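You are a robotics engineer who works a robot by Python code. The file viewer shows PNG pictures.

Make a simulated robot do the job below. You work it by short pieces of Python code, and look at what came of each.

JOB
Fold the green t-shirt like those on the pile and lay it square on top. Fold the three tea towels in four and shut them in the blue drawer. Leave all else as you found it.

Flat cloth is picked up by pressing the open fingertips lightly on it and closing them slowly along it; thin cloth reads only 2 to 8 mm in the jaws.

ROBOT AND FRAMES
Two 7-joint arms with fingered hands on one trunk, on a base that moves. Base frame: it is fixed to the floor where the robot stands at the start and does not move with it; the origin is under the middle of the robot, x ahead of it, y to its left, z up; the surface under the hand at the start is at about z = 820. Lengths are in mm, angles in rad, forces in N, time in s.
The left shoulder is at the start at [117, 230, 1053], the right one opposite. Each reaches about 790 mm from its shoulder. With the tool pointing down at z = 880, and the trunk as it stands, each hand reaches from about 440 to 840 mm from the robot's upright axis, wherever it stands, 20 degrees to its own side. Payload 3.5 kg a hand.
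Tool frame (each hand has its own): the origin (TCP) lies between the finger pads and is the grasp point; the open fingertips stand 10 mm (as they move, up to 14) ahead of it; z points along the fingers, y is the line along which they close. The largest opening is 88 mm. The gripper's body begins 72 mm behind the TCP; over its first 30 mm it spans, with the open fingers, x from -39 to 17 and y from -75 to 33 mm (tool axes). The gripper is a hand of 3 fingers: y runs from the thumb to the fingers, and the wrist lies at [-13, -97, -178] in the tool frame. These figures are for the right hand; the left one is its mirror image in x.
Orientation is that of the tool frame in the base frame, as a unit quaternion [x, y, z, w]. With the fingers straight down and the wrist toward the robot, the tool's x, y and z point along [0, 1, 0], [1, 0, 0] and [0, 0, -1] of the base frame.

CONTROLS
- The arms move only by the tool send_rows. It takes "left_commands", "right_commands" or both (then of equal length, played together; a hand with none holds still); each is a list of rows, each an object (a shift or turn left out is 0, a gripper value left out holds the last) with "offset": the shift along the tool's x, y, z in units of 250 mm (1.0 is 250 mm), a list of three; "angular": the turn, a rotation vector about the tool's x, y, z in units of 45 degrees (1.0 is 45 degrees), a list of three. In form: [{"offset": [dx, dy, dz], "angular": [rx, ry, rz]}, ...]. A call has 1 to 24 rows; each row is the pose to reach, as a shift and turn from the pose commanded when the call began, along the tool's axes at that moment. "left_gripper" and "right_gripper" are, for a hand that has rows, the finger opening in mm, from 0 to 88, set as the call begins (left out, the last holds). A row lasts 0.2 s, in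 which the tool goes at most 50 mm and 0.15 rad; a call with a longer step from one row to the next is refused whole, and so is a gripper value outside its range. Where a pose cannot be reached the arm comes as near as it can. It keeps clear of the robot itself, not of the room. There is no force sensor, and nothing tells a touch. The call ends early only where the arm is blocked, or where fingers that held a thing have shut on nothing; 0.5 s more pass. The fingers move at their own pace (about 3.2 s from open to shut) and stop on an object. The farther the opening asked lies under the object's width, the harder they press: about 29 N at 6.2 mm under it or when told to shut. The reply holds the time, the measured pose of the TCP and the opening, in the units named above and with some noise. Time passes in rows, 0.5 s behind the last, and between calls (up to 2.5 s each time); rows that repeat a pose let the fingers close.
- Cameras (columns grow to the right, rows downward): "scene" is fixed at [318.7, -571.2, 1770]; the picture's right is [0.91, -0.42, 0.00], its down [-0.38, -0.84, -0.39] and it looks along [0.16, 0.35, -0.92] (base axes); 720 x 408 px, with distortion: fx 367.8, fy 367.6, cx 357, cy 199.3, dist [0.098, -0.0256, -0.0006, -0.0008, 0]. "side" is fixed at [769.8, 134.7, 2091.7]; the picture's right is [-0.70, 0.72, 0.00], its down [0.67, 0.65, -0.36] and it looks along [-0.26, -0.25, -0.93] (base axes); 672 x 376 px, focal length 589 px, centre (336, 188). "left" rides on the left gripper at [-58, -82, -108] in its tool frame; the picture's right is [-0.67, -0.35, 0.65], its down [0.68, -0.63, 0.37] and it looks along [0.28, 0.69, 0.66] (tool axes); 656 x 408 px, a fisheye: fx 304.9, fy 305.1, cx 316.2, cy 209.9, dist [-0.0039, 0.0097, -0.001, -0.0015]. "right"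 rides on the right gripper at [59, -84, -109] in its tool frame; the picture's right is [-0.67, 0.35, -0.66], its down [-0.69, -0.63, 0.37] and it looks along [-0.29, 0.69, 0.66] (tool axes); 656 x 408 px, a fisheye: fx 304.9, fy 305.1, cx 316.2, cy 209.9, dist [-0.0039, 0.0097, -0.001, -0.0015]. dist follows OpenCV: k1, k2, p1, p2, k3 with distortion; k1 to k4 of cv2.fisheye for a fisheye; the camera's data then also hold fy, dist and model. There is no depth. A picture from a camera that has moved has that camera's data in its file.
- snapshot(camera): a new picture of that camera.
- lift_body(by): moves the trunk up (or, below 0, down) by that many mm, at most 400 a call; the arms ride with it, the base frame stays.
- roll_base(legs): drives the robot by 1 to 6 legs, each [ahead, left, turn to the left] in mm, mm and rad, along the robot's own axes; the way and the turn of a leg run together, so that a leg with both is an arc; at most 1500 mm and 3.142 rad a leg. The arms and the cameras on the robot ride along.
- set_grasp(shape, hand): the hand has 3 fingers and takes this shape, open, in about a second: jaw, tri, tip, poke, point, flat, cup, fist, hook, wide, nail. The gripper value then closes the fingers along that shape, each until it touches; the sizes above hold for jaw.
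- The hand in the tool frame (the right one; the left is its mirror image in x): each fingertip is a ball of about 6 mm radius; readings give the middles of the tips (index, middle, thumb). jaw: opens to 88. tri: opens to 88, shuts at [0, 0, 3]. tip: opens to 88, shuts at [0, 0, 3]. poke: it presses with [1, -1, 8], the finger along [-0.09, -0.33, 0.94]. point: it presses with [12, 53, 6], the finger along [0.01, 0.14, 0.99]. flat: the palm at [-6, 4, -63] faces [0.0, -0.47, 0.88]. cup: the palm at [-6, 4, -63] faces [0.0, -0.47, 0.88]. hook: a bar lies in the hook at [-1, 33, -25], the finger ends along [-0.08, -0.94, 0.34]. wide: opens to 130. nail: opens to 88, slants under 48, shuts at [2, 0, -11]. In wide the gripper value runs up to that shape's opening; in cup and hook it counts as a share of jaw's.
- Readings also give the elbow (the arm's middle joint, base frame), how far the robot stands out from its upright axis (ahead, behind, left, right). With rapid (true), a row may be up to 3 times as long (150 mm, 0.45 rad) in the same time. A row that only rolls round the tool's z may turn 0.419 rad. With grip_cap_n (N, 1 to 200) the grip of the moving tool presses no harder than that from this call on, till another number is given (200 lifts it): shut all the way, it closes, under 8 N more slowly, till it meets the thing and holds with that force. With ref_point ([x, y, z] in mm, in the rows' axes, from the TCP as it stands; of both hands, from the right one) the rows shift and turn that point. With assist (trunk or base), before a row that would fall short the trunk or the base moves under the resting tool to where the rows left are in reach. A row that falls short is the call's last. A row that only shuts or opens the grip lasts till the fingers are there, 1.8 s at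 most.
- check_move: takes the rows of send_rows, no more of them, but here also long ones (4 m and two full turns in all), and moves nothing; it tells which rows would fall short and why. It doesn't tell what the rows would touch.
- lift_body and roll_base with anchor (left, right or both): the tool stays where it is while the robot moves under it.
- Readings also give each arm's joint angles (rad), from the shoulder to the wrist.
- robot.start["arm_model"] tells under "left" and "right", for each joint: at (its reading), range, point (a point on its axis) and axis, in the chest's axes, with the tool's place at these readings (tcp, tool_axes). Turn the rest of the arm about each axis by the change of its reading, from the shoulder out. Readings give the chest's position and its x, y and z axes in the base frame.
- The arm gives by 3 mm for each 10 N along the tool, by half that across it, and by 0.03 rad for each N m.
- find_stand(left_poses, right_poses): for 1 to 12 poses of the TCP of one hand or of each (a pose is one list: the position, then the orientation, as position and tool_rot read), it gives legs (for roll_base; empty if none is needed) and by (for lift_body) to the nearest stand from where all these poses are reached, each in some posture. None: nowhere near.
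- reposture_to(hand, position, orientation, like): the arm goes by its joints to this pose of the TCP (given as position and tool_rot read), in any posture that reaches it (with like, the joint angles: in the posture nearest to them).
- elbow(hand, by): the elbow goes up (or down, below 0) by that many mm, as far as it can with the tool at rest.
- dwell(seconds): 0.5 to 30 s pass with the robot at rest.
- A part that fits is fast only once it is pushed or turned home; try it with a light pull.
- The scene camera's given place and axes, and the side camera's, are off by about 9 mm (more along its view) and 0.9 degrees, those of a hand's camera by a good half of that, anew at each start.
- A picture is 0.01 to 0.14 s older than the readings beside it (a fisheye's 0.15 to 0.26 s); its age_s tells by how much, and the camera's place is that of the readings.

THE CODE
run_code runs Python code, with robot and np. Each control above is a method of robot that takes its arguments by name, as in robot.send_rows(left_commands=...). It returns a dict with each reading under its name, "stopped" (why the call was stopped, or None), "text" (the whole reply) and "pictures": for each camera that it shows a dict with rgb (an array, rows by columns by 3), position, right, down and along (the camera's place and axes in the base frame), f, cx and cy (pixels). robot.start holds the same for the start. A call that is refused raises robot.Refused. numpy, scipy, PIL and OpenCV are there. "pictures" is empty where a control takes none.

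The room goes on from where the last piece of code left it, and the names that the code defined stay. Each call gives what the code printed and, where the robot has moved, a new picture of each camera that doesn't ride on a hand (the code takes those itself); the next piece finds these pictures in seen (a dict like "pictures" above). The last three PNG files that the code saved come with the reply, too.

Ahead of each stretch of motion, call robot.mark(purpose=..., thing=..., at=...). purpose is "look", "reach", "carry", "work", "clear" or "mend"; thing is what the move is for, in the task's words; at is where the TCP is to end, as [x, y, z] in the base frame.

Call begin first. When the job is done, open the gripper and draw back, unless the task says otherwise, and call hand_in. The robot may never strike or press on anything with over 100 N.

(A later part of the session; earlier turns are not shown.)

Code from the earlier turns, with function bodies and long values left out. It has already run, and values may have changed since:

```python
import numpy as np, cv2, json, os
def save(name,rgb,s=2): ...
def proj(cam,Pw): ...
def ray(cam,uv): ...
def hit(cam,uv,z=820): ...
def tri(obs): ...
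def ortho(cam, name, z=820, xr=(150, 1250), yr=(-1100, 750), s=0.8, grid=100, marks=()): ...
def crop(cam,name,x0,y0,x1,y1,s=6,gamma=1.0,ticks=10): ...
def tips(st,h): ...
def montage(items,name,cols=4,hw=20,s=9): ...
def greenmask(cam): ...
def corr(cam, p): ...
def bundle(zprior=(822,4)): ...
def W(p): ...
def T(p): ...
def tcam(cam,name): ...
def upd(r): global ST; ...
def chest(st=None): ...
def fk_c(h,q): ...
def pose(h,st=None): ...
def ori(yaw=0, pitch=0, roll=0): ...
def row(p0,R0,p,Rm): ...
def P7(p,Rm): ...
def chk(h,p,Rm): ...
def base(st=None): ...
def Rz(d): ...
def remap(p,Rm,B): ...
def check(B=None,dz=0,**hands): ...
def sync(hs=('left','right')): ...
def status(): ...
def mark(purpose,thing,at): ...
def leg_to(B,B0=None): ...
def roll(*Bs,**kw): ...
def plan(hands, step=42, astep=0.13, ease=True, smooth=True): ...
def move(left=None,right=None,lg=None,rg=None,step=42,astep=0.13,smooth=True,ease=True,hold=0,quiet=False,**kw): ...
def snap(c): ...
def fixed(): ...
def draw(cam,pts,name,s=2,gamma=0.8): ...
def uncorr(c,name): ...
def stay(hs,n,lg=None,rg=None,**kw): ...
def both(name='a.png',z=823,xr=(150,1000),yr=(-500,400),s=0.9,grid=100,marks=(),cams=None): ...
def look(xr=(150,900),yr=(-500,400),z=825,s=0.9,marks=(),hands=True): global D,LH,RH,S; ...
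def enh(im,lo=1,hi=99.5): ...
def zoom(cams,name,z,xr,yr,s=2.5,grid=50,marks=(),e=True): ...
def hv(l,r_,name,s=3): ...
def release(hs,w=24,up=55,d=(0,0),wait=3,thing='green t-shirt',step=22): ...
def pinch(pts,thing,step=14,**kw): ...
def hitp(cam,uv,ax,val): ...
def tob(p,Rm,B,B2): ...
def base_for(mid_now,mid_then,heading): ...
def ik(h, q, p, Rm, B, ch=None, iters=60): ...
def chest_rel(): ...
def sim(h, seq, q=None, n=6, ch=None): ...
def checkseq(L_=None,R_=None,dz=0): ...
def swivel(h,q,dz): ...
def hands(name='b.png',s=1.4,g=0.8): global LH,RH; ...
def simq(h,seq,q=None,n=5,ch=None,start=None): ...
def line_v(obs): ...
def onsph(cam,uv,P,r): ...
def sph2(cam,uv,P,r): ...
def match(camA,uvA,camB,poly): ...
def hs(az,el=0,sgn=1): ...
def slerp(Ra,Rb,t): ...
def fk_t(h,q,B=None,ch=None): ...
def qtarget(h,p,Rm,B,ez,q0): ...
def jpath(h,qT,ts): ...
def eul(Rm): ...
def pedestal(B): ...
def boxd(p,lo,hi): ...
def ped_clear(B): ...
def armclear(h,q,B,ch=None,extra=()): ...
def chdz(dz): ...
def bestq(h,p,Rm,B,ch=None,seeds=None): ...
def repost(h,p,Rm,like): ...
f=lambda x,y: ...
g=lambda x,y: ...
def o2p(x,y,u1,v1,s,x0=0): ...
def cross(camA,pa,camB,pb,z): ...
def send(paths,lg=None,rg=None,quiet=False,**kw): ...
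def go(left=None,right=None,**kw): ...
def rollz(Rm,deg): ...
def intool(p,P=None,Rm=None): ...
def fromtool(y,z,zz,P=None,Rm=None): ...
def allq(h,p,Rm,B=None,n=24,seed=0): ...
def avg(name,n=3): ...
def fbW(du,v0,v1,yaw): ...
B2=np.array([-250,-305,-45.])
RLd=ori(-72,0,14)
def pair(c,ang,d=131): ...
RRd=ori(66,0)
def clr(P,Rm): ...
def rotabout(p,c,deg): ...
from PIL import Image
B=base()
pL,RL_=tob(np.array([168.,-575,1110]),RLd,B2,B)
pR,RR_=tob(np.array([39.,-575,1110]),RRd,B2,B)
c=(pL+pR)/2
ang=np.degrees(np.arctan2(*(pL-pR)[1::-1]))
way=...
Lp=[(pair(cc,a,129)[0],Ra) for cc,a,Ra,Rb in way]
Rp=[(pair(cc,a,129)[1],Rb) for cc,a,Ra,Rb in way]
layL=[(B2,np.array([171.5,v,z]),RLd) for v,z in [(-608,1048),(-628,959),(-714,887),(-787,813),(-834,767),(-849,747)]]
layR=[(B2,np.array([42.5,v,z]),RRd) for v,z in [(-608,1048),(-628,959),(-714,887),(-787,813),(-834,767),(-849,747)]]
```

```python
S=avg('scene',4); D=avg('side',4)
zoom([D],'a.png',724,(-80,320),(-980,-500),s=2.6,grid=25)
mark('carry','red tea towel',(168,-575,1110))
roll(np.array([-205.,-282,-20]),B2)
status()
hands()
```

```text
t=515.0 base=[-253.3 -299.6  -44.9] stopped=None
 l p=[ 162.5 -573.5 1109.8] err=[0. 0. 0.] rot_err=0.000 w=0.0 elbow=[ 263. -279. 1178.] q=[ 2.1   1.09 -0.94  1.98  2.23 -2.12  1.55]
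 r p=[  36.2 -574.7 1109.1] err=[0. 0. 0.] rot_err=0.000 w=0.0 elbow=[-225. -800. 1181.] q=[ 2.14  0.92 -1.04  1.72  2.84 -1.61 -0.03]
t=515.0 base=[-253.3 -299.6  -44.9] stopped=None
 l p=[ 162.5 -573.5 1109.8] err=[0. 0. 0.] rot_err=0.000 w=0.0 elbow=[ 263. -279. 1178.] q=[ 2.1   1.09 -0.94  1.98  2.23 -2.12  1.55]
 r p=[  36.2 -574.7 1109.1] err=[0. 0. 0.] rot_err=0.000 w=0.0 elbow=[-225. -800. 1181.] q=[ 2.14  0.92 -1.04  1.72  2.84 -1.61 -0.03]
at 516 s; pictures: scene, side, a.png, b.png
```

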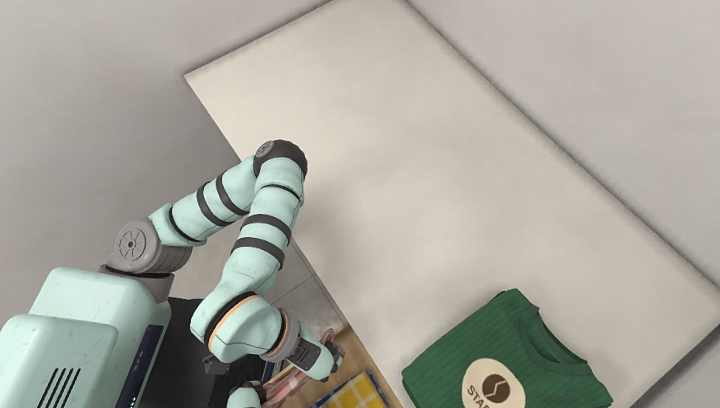

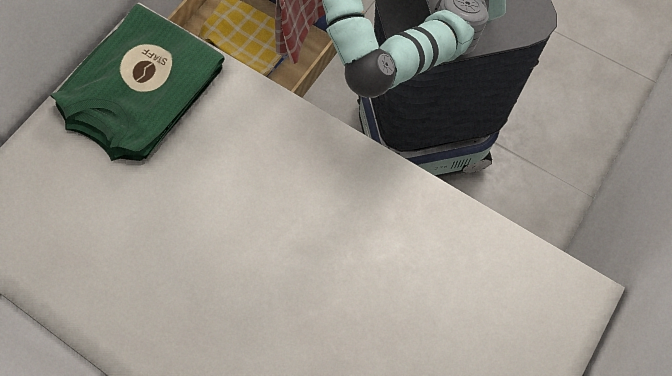

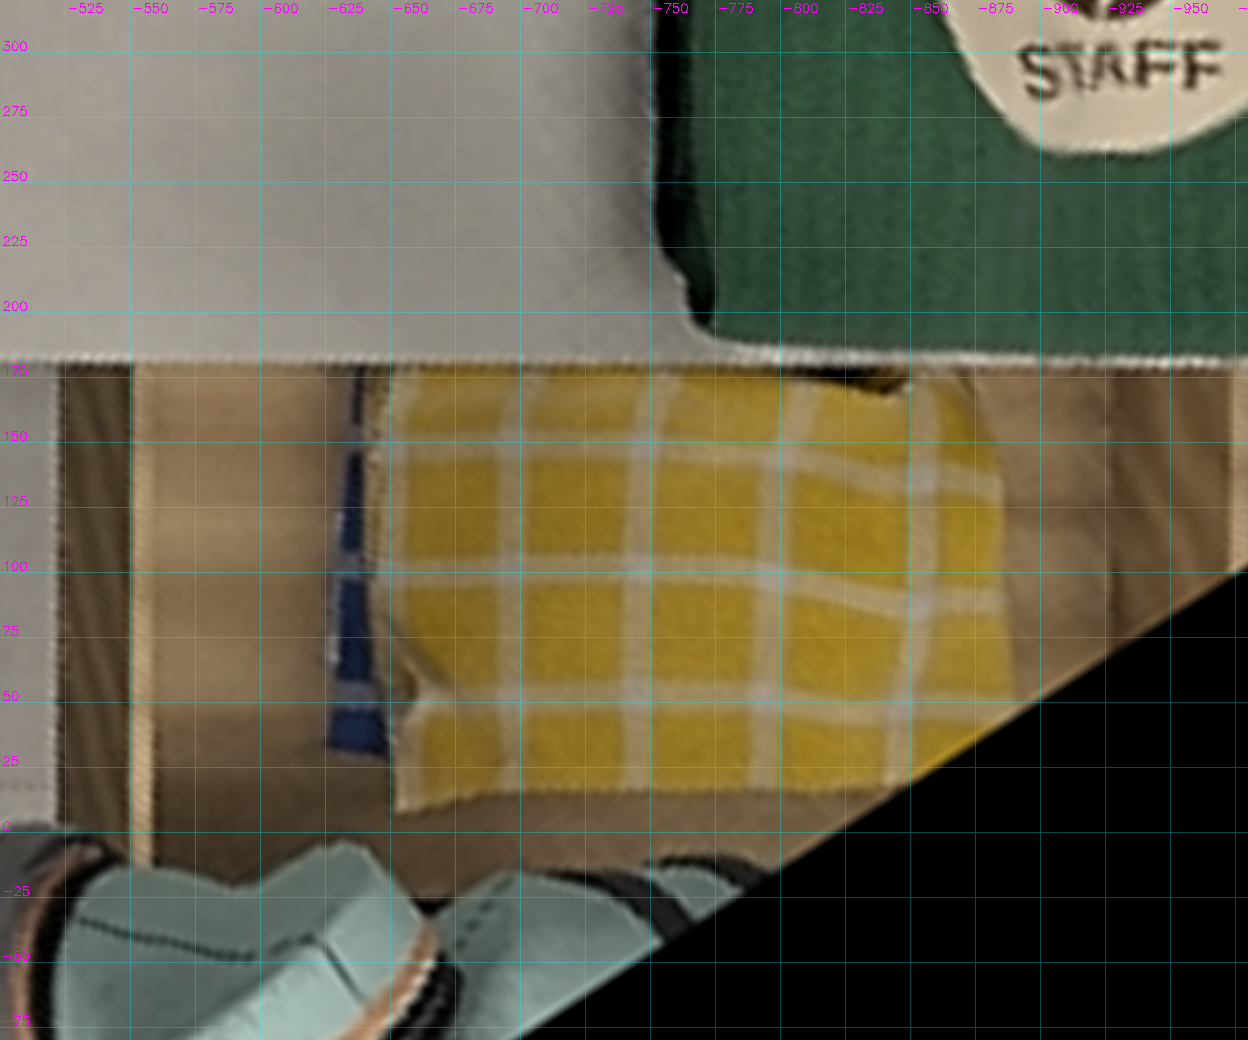

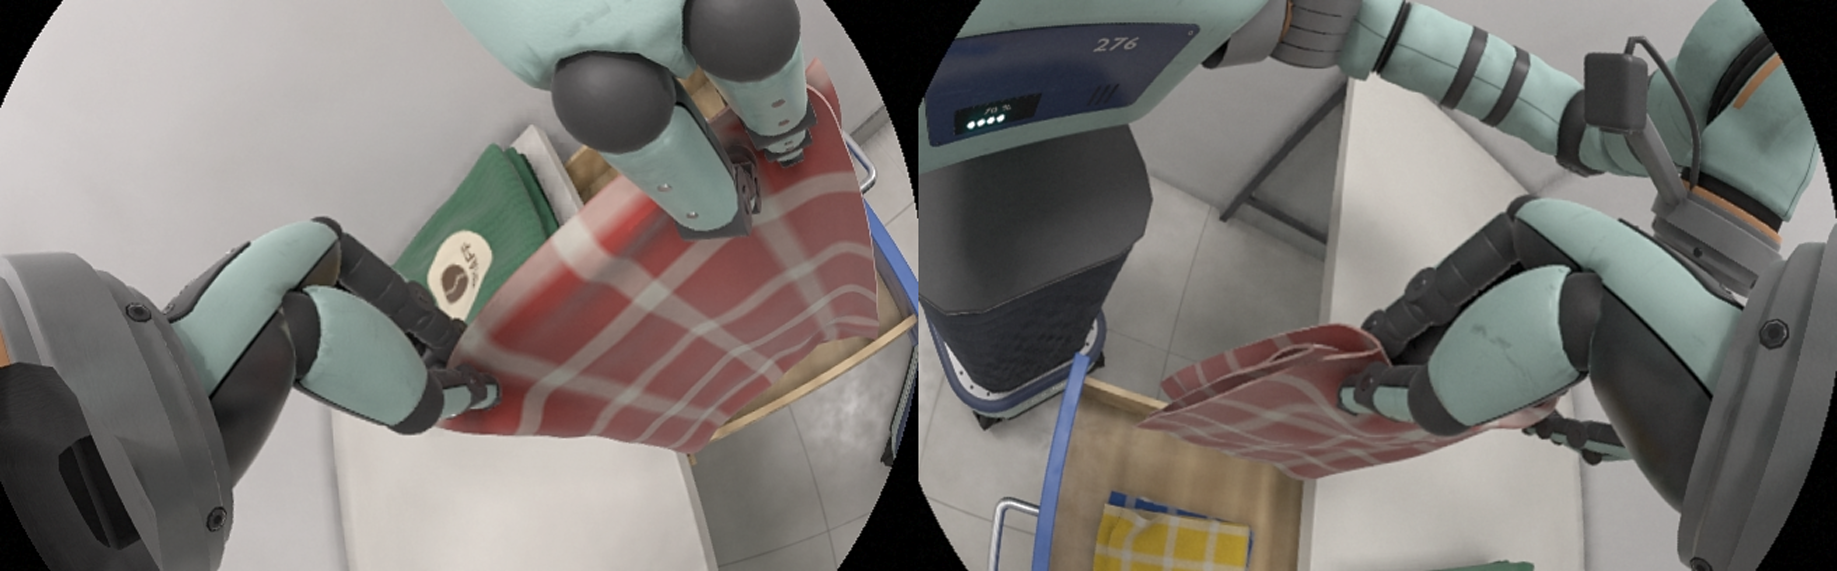

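```python
def lay(vz,uL=170.5,uR=41.5):
    return [((uL,v,z),RLd) for v,z in vz],[((uR,v,z),RRd) for v,z in vz]
Lp,Rp=lay([(-610,1048),(-629,978)])
L2,R2=lay([(-632,959),(-716,887),(-788,813),(-835,767),(-850,747)])
print(check(left=Lp+L2,right=Rp+R2))
mark('carry','red tea towel',(170.5,-850,747))
go(left=Lp,right=Rp,step=26)
hands()
crop_=None
D=avg('side',4); S=avg('scene',4)
Image.fromarray(D['rgb'].astype(np.uint8)).crop((170,0,390,120)).resize((1760,960),Image.BICUBIC).save('a.png')
```

```text
every row is in reach
rows 7
t=518.7 base=[-253.2 -299.7  -44.9] stopped=None
 l p=[ 167.  -629.6  978.5] err=[-3.5 -0.6  0.5] rot_err=0.004 w=0.0 elbow=[ 276. -322. 1090.] q=[ 1.79  0.92 -1.    2.03  1.79 -1.98  1.55]
 r p=[  40.  -628.8  978.9] err=[-1.5  0.2  0.9] rot_err=0.006 w=0.0 elbow=[-246. -836. 1096.] q=[ 1.81  0.98 -1.05  1.86  2.58 -1.48 -0.22]
at 520 s; pictures: scene, side, b.png, a.png
```

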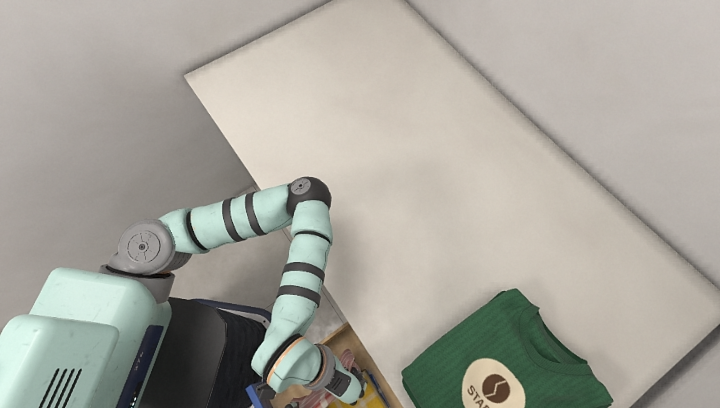

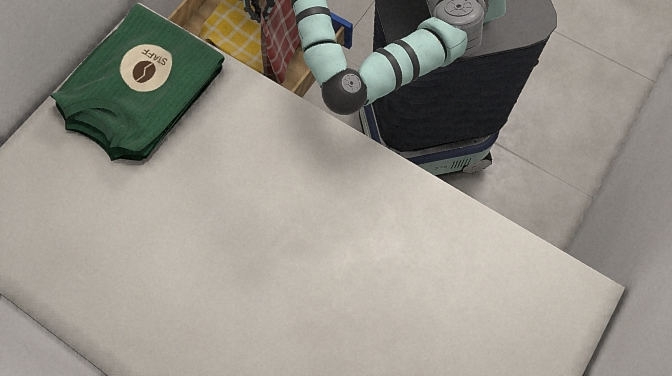

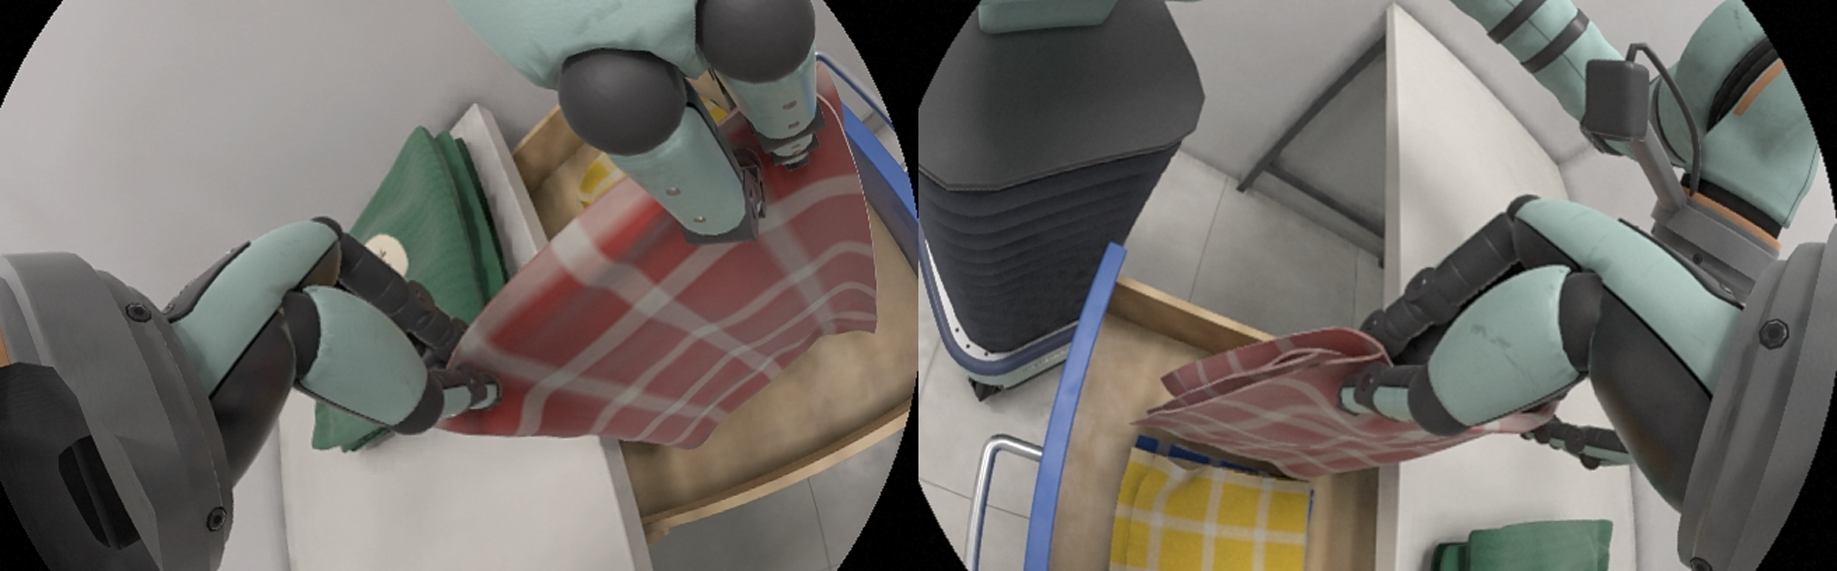

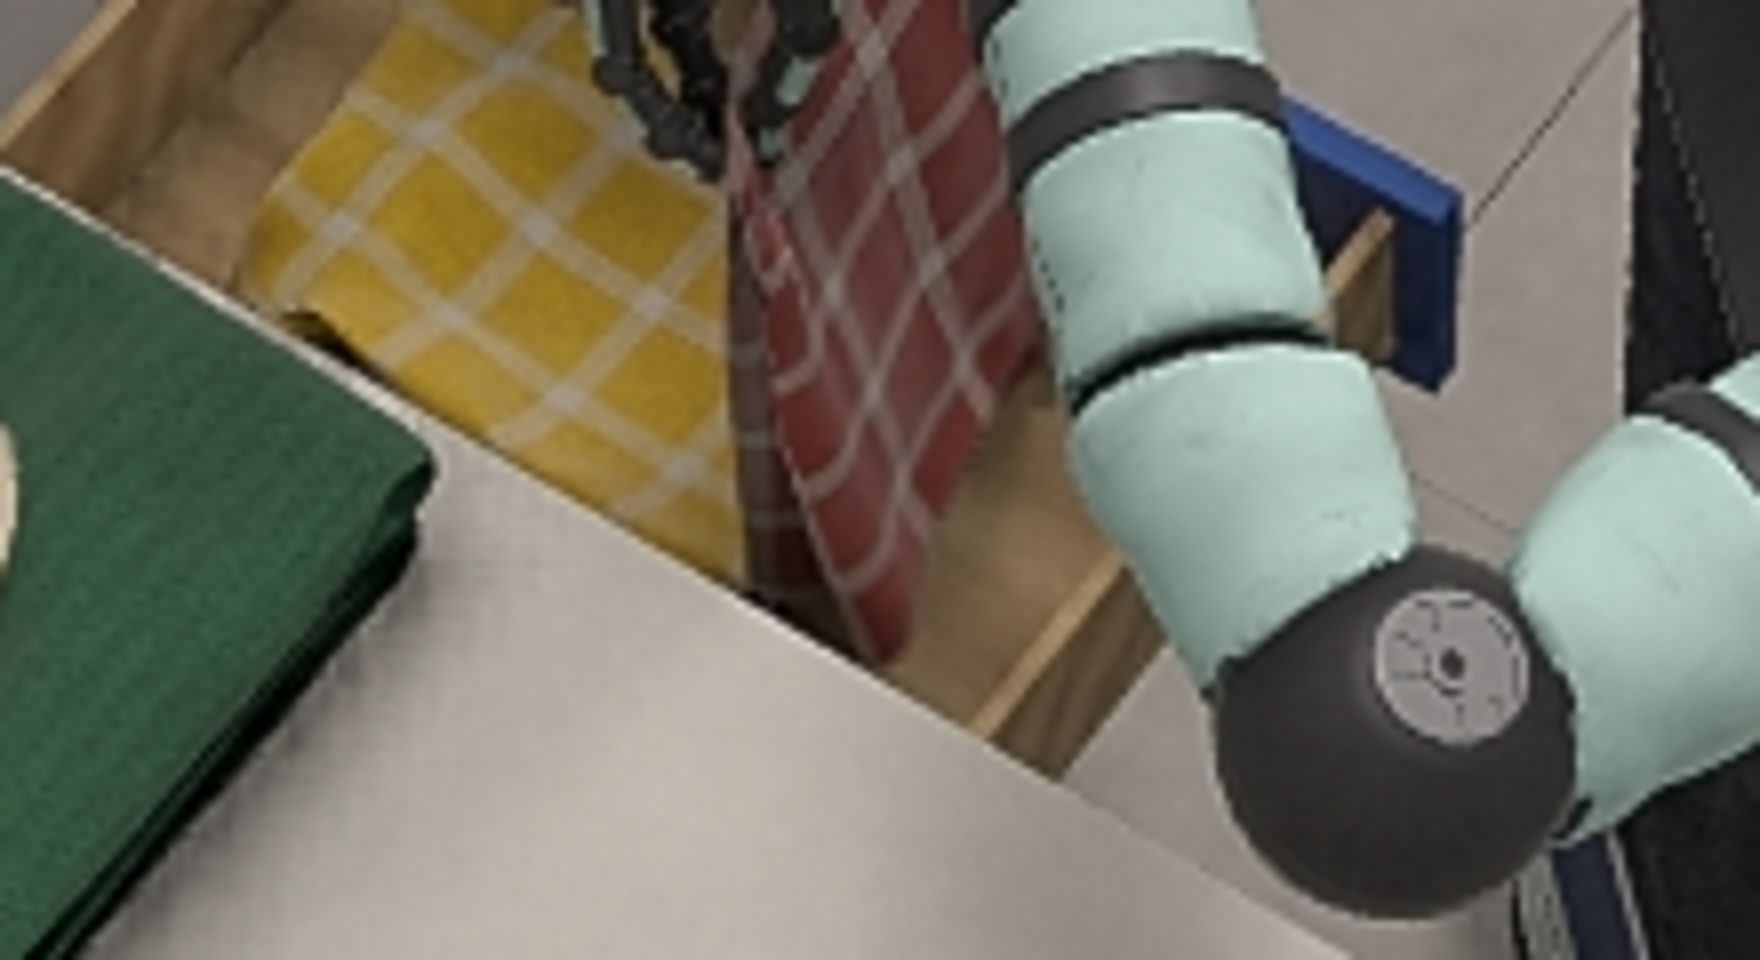

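```python
L2,R2=lay([(-641,958),(-720,887),(-790,813),(-836,767),(-851,747)])
go(left=L2,right=R2,step=22)
hands()
D=avg('side',4)
zoom([D],'a.png',733,(-80,260),(-980,-500),s=2.6,grid=25)
```

```text
rows 16
t=524.0 base=[-253.2 -299.7  -44.9] stopped=None
 l p=[ 167.4 -852.6  747.4] err=[-3.1 -1.6  0.4] rot_err=0.005 w=0.0 elbow=[ 121. -482.  967.] q=[ 1.63  0.08 -1.17  0.7   1.04 -1.18  0.89]
 r p=[  41.  -850.7  749. ] err=[-0.5  0.3  2. ] rot_err=0.009 w=0.0 elbow=[-253. -832.  972.] q=[ 1.38  0.84 -1.08  1.07  2.53 -1.67 -1.05]
at 524 s; pictures: scene, side, b.png, a.png
```

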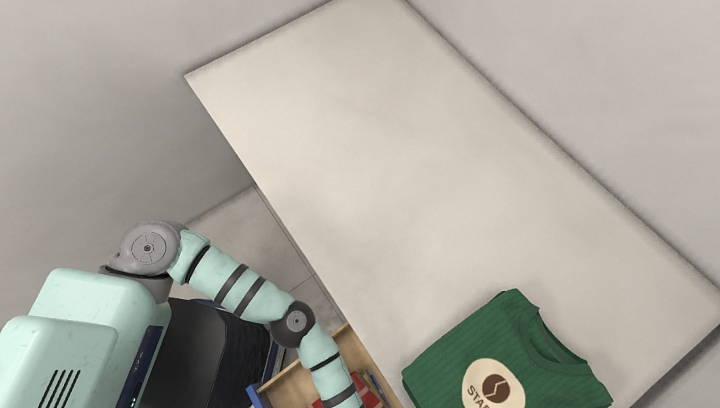

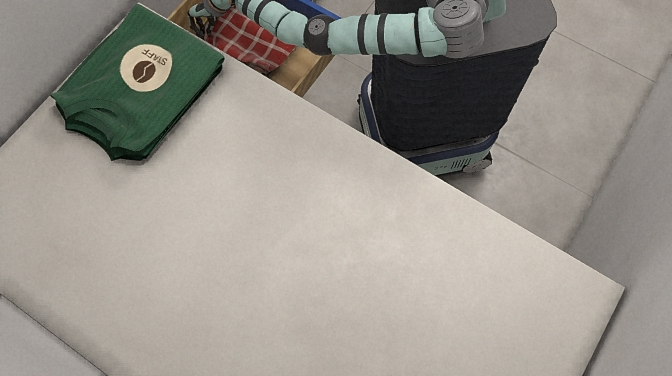

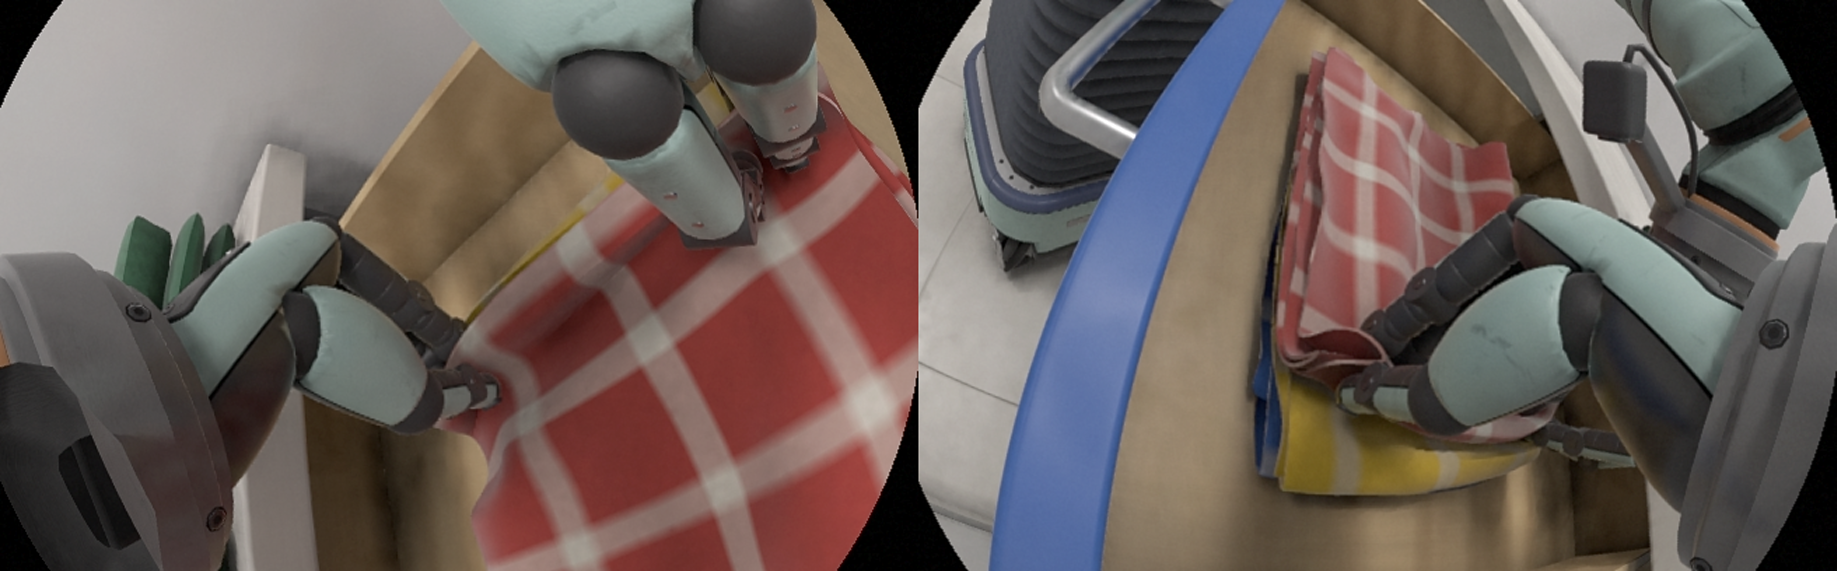

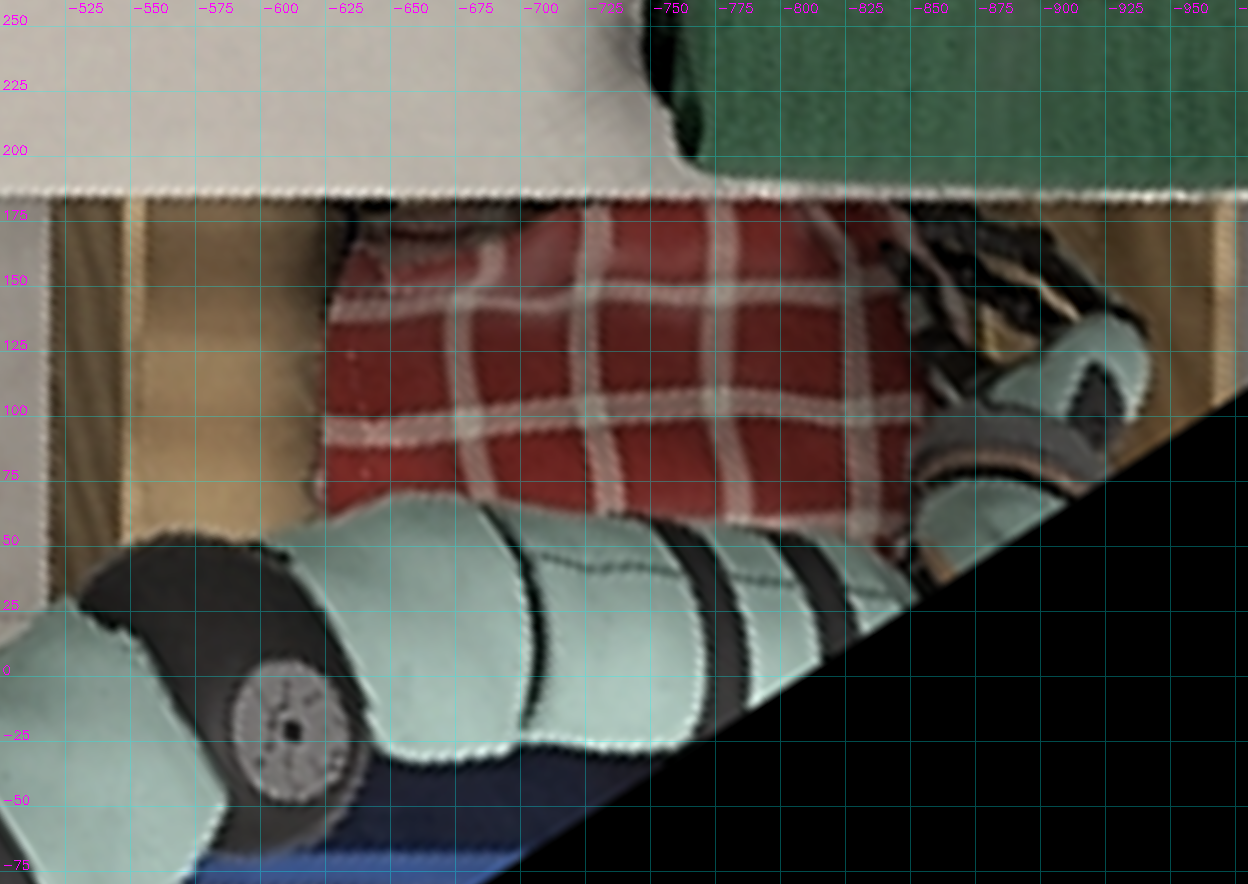

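```python
S=avg('scene',6); RH=None
hands()
a=Image.fromarray(RH['rgb']).crop((240,10,480,270)).resize((900,975),Image.BICUBIC)
b=Image.fromarray(S['rgb'].astype(np.uint8)).crop((290,330,410,408)).resize((1080,702),Image.BICUBIC)
im=Image.new('RGB',(1980,975)); im.paste(a,(0,0)); im.paste(b,(900,0)); im.save('a.png')
Image.fromarray(D['rgb'].astype(np.uint8)).crop((190,0,330,90)).resize((1400,900),Image.BICUBIC).save('c.png')
```

```text
at 524 s; pictures: b.png, a.png, c.png
```

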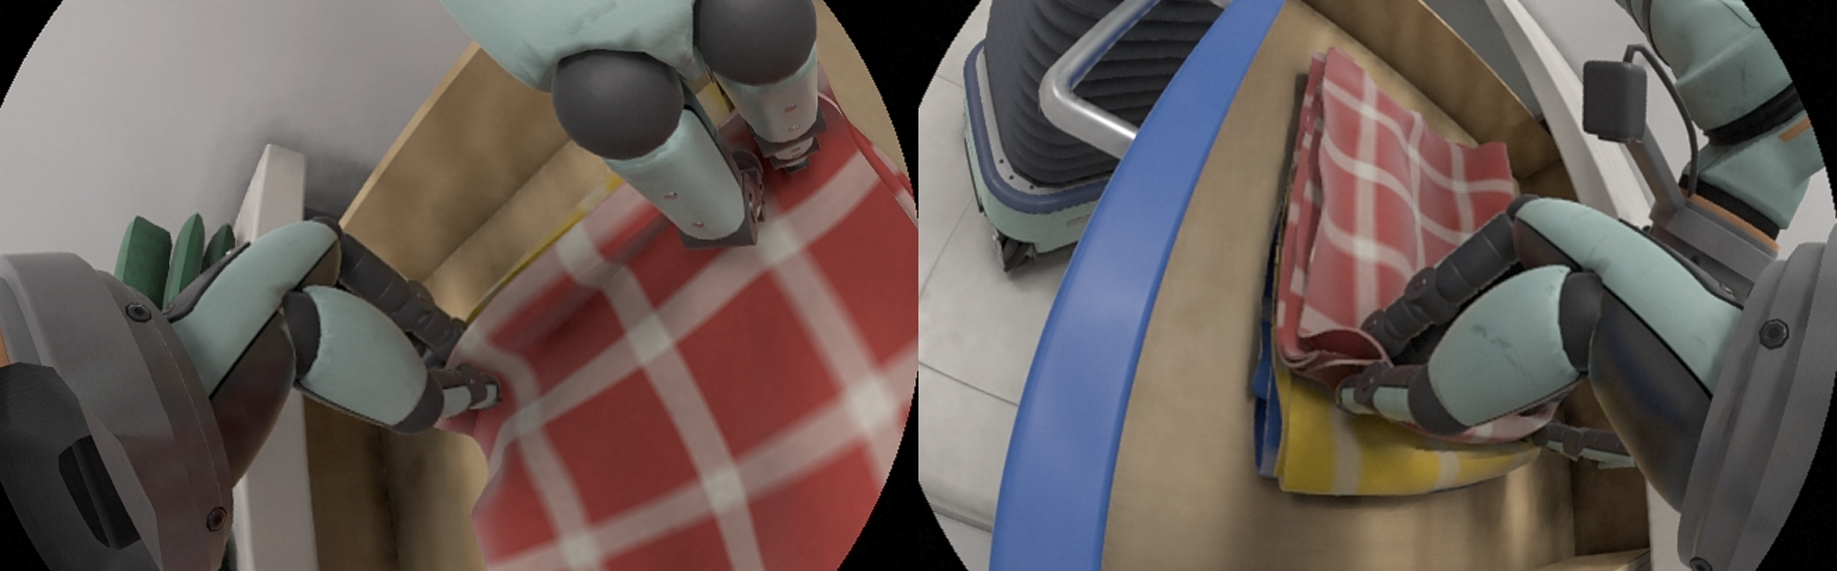

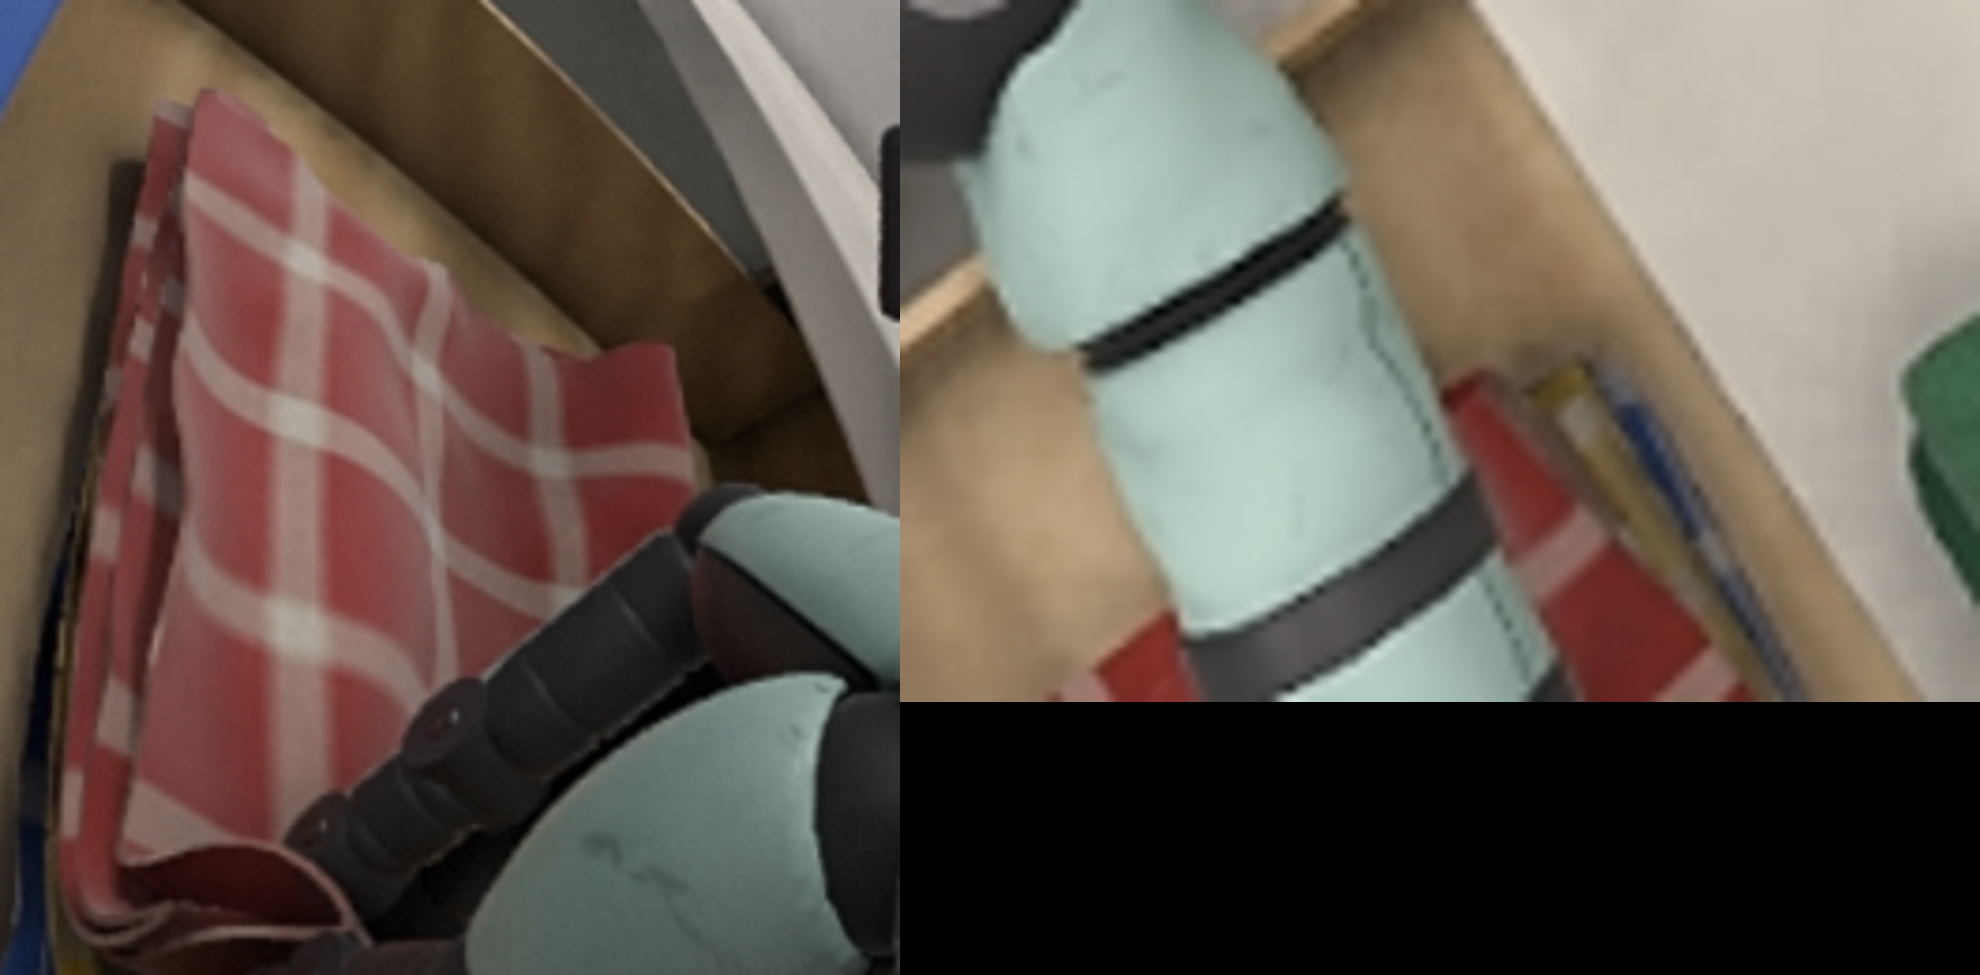

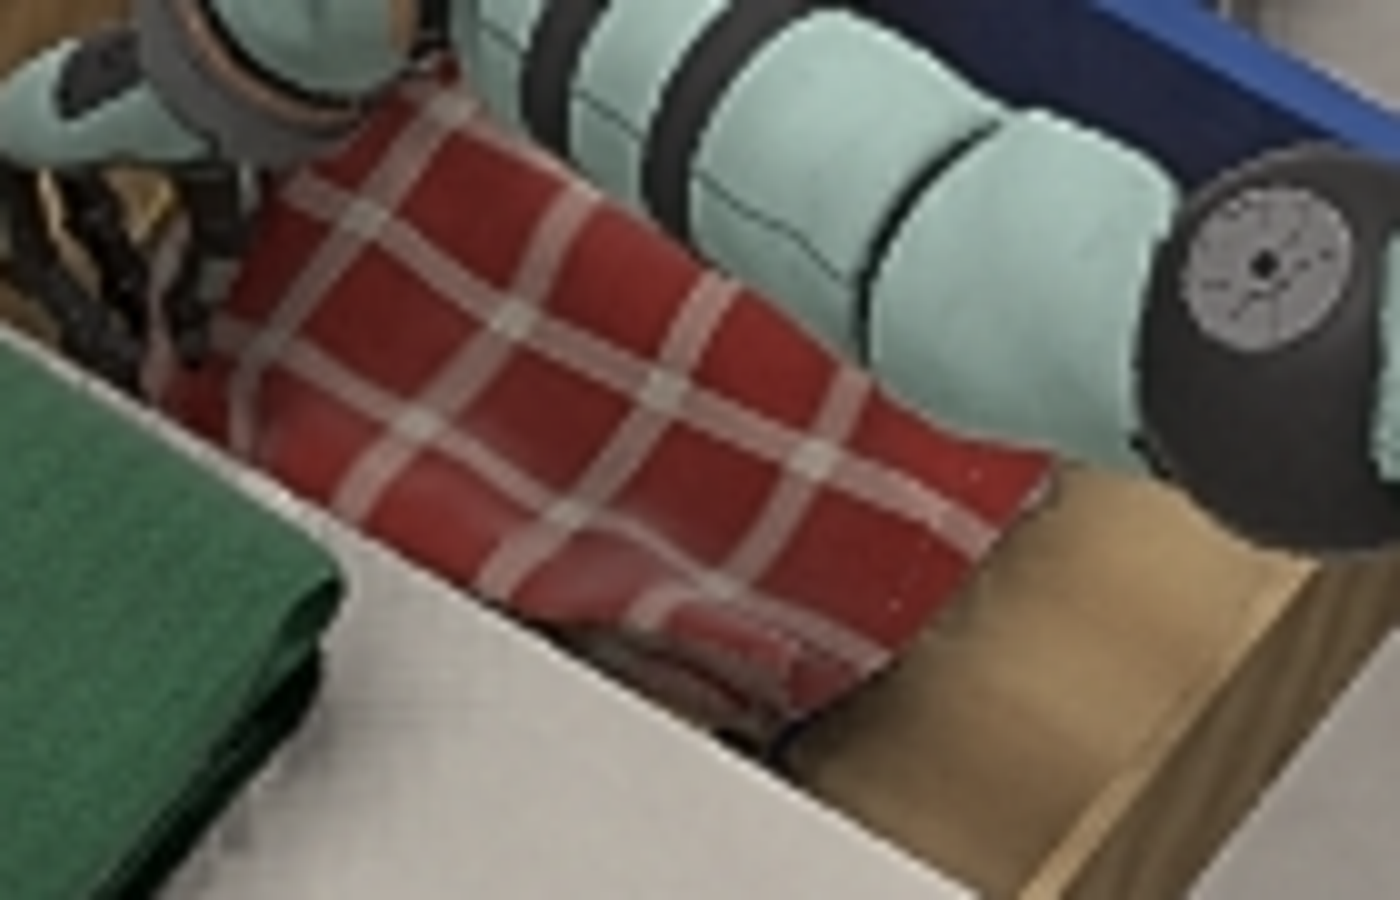

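```python
L3=[((174,-858,748),RLd),((176,-865,747),RLd)]; R3=[((39,-858,748),RRd),((38,-865,747),RRd)]
print(check(left=L3,right=R3))
mark('work','red tea towel',(176,-865,747))
go(left=L3,right=R3,step=8)
hands()
D=avg('side',4)
Image.fromarray(D['rgb'].astype(np.uint8)).crop((190,0,330,90)).resize((1400,900),Image.BICUBIC).save('c.png')
```

```text
every row is in reach
rows 3
t=525.2 base=[-253.2 -299.7  -44.9] stopped=None
 l p=[ 170.1 -870.4  747. ] err=[-5.9 -5.4  0. ] rot_err=0.011 w=0.0 elbow=[  73. -504.  981.] q=[ 1.71 -0.09 -1.13  0.33  1.08 -1.02  0.67]
 r p=[  40.3 -864.2  748.6] err=[2.3 0.8 1.6] rot_err=0.015 w=0.0 elbow=[-247. -831.  972.] q=[ 1.39  0.83 -1.07  0.99  2.55 -1.71 -1.09]
at 525 s; pictures: scene, side, b.png, c.png
```

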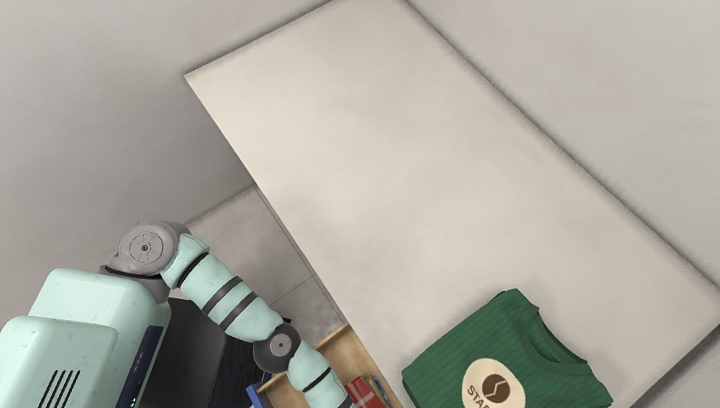

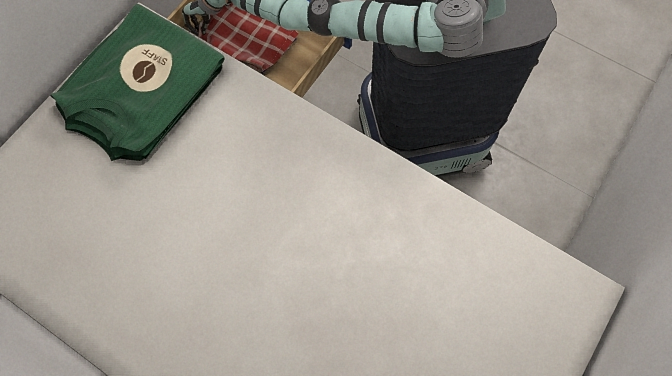

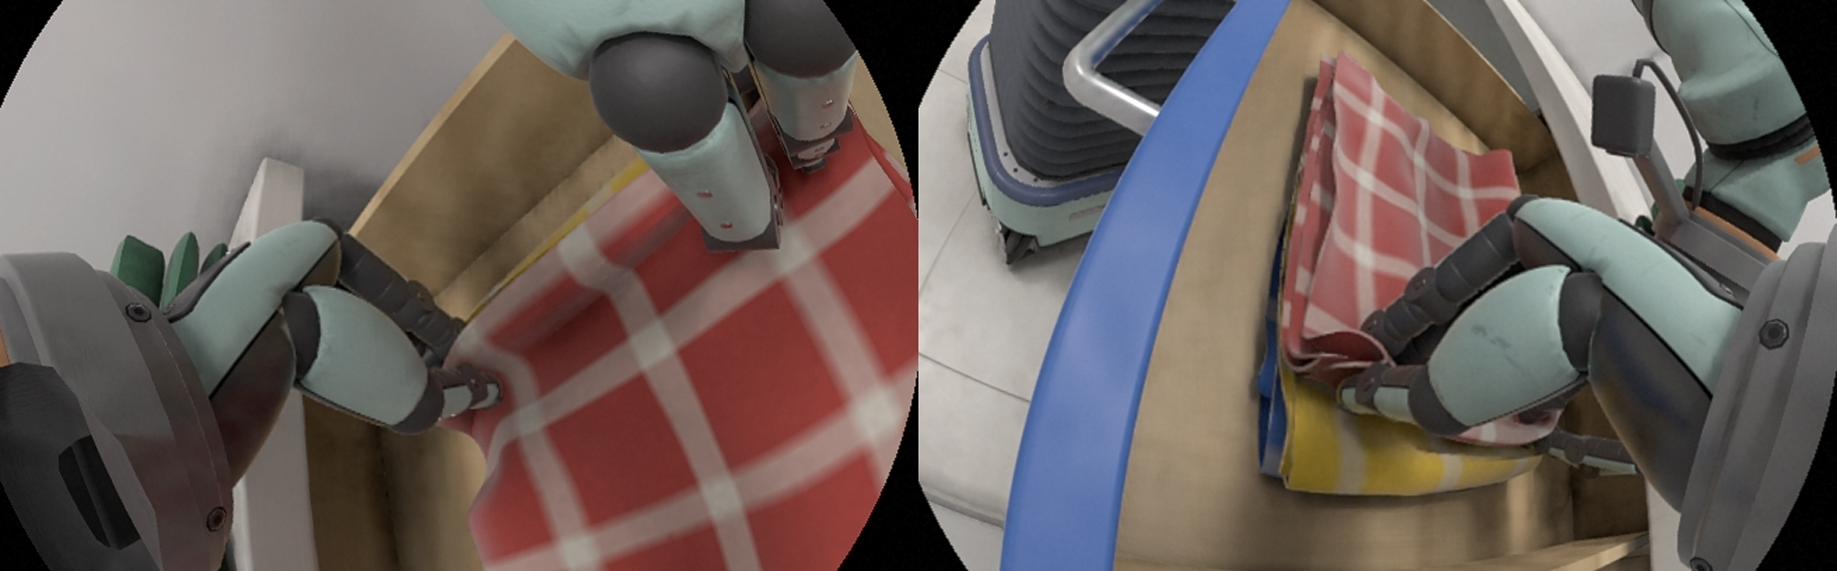

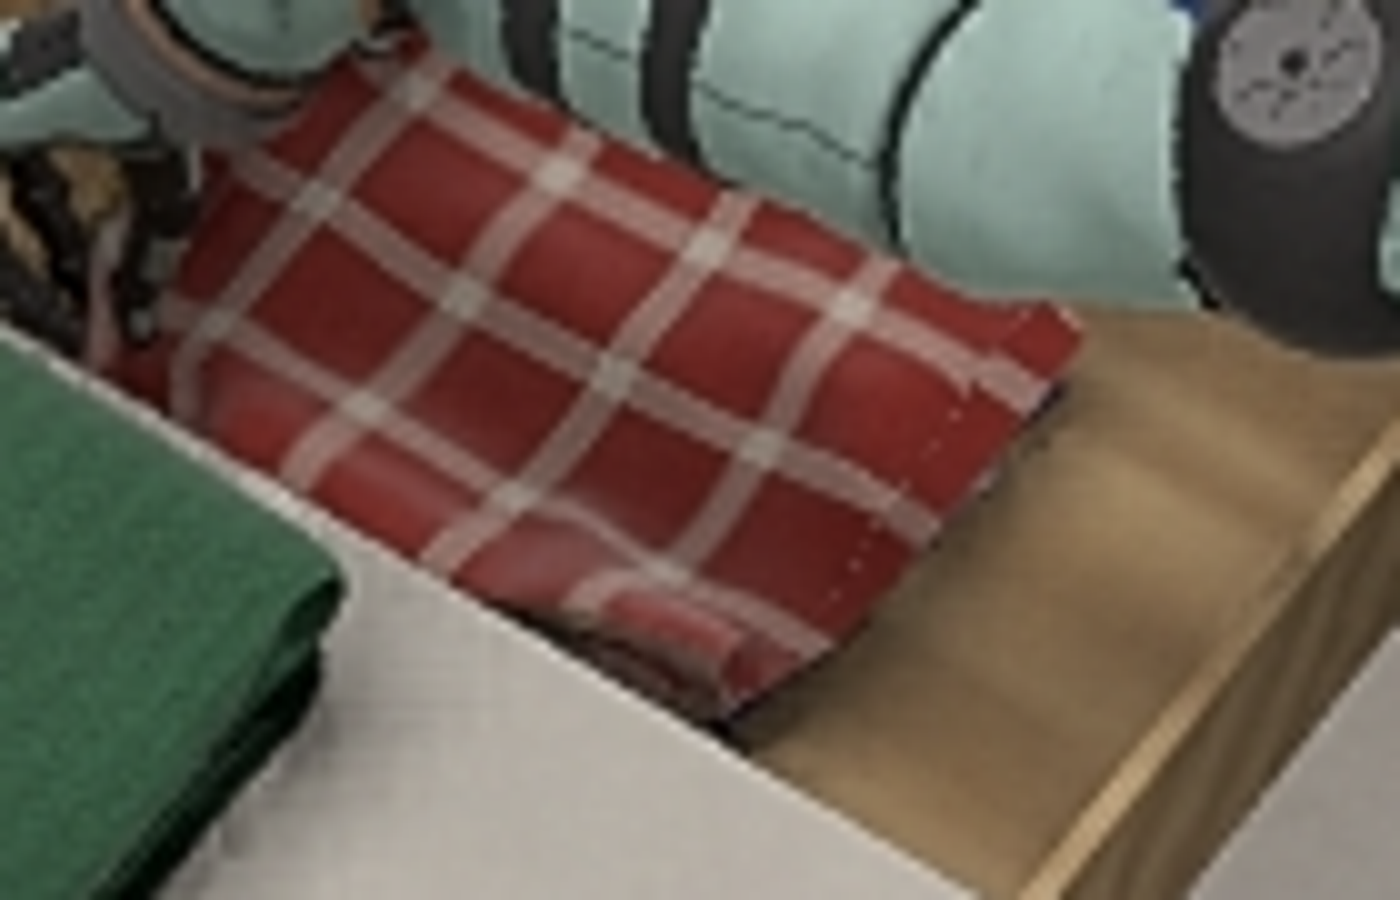

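```python
pl=np.array([174.,-865,747]); pr=np.array([39.,-865,747])
off=[(0,0,0),(0,-1,0),(0,-3,1),(0,-8,4),(0,-15,11),(0,-20,24),(-2,-20,45),(-6,-11,75),(-10,4,108),(-12,18,135)]
pit=[1,3,5,8,11,13,13,12,10,8]
PL=[(pl+np.array(o),ori(-72,q,14)) for o,q in zip(off,pit)]
PR=[(pr+np.array(o),RRd) for o in off]
print(check(left=PL,right=PR))
B=base()
sim('left',[(B,p,R) for p,R in PL]); sim('right',[(B,p,R) for p,R in PR]);
```

```text
every row is in reach
l [ 174. -865.  747.] e=0 elbow [ 105. -492.  971.] v -495..-492 zmin 971 wrist [ 113. -775.  924.] [ 1.66  0.02 -1.16  0.55  1.03 -1.09  0.81]
l [ 174. -866.  747.] e=0 elbow [ 114. -487.  967.] v -491..-487 zmin 967 wrist [ 111. -770.  920.] [ 1.64  0.05 -1.18  0.62  0.99 -1.08  0.87]
l [ 174. -868.  748.] e=0 elbow [ 120. -483.  965.] v -486..-483 zmin 965 wrist [ 109. -767.  917.] [ 1.63  0.07 -1.2   0.67  0.95 -1.07  0.92]
l [ 174. -873.  751.] e=0 elbow [ 124. -481.  963.] v -483..-481 zmin 963 wrist [ 106. -763.  914.] [ 1.62  0.08 -1.21  0.71  0.88 -1.04  0.98]
l [ 174. -880.  758.] e=0 elbow [ 125. -480.  963.] v -481..-480 zmin 963 wrist [ 104. -762.  914.] [ 1.62  0.09 -1.23  0.73  0.82 -1.01  1.03]
l [ 174. -885.  771.] e=0 elbow [ 129. -480.  967.] v -480..-480 zmin 964 wrist [ 102. -762.  922.] [ 1.63  0.1  -1.22  0.76  0.8  -1.01  1.07]
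l [ 172. -885.  792.] e=0 elbow [ 135. -479.  976.] v -480..-479 zmin 968 wrist [ 100. -762.  943.] [ 1.66  0.13 -1.2   0.81  0.83 -1.07  1.07]
l [ 168. -876.  822.] e=0 elbow [ 150. -474.  988.] v -478..-474 zmin 978 wrist [  97. -756.  976.] [ 1.68  0.18 -1.17  0.94  0.9  -1.2   1.1 ]
l [ 164. -861.  855.] e=0 elbow [ 164. -467. 1002.] v -472..-467 zmin 990 wrist [  94. -746. 1013.] [ 1.71  0.25 -1.12  1.06  1.01 -1.35  1.12]
l [ 162. -847.  882.] e=0 elbow [ 174. -463. 1016.] v -467..-463 zmin 1004 wrist [  94. -737. 1045.] [ 1.74  0.29 -1.09  1.13  1.11 -1.46  1.13]
r [  39. -865.  747.] e=0 elbow [-243. -830.  972.] v -831..-830 zmin 972 wrist [   8. -962.  928.] [ 1.4   0.82 -1.08  0.95  2.56 -1.73 -1.09]
r [  39. -866.  747.] e=0 elbow [-243. -830.  972.] v -830..-830 zmin 972 wrist [   8. -963.  928.] [ 1.4   0.82 -1.08  0.94  2.56 -1.74 -1.09]
r [  39. -868.  748.] e=0 elbow [-242. -830.  972.] v -830..-830 zmin 972 wrist [   8. -965.  929.] [ 1.4   0.81 -1.07  0.93  2.57 -1.74 -1.09]
r [  39. -873.  751.] e=0 elbow [-239. -829.  974.] v -830..-829 zmin 973 wrist [   8. -970.  932.] [ 1.41  0.81 -1.07  0.9   2.58 -1.77 -1.1 ]
r [  39. -880.  758.] e=0 elbow [-235. -829.  978.] v -829..-829 zmin 975 wrist [   8. -977.  939.] [ 1.43  0.8  -1.07  0.86  2.6  -1.8  -1.1 ]
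r [  39. -885.  771.] e=0 elbow [-233. -830.  985.] v -830..-829 zmin 979 wrist [   8. -982.  952.] [ 1.46  0.81 -1.07  0.85  2.62 -1.83 -1.09]
r [  37. -885.  792.] e=0 elbow [-239. -834.  996.] v -834..-831 zmin 987 wrist [   6. -982.  973.] [ 1.48  0.84 -1.07  0.89  2.65 -1.86 -1.04]
r [  33. -876.  822.] e=0 elbow [-252. -840. 1011.] v -840..-835 zmin 998 wrist [   2. -973. 1003.] [ 1.5   0.91 -1.07  1.01  2.68 -1.86 -0.96]
r [  29. -861.  855.] e=0 elbow [-266. -845. 1027.] v -845..-841 zmin 1013 wrist [  -2. -958. 1036.] [ 1.54  0.97 -1.07  1.14  2.71 -1.86 -0.86]
r [  27. -847.  882.] e=0 elbow [-273. -848. 1041.] v -848..-846 zmin 1029 wrist [  -4. -944. 1063.] [ 1.57  1.01 -1.07  1.22  2.74 -1.85 -0.79]
at 525 s; pictures: scene, side
```

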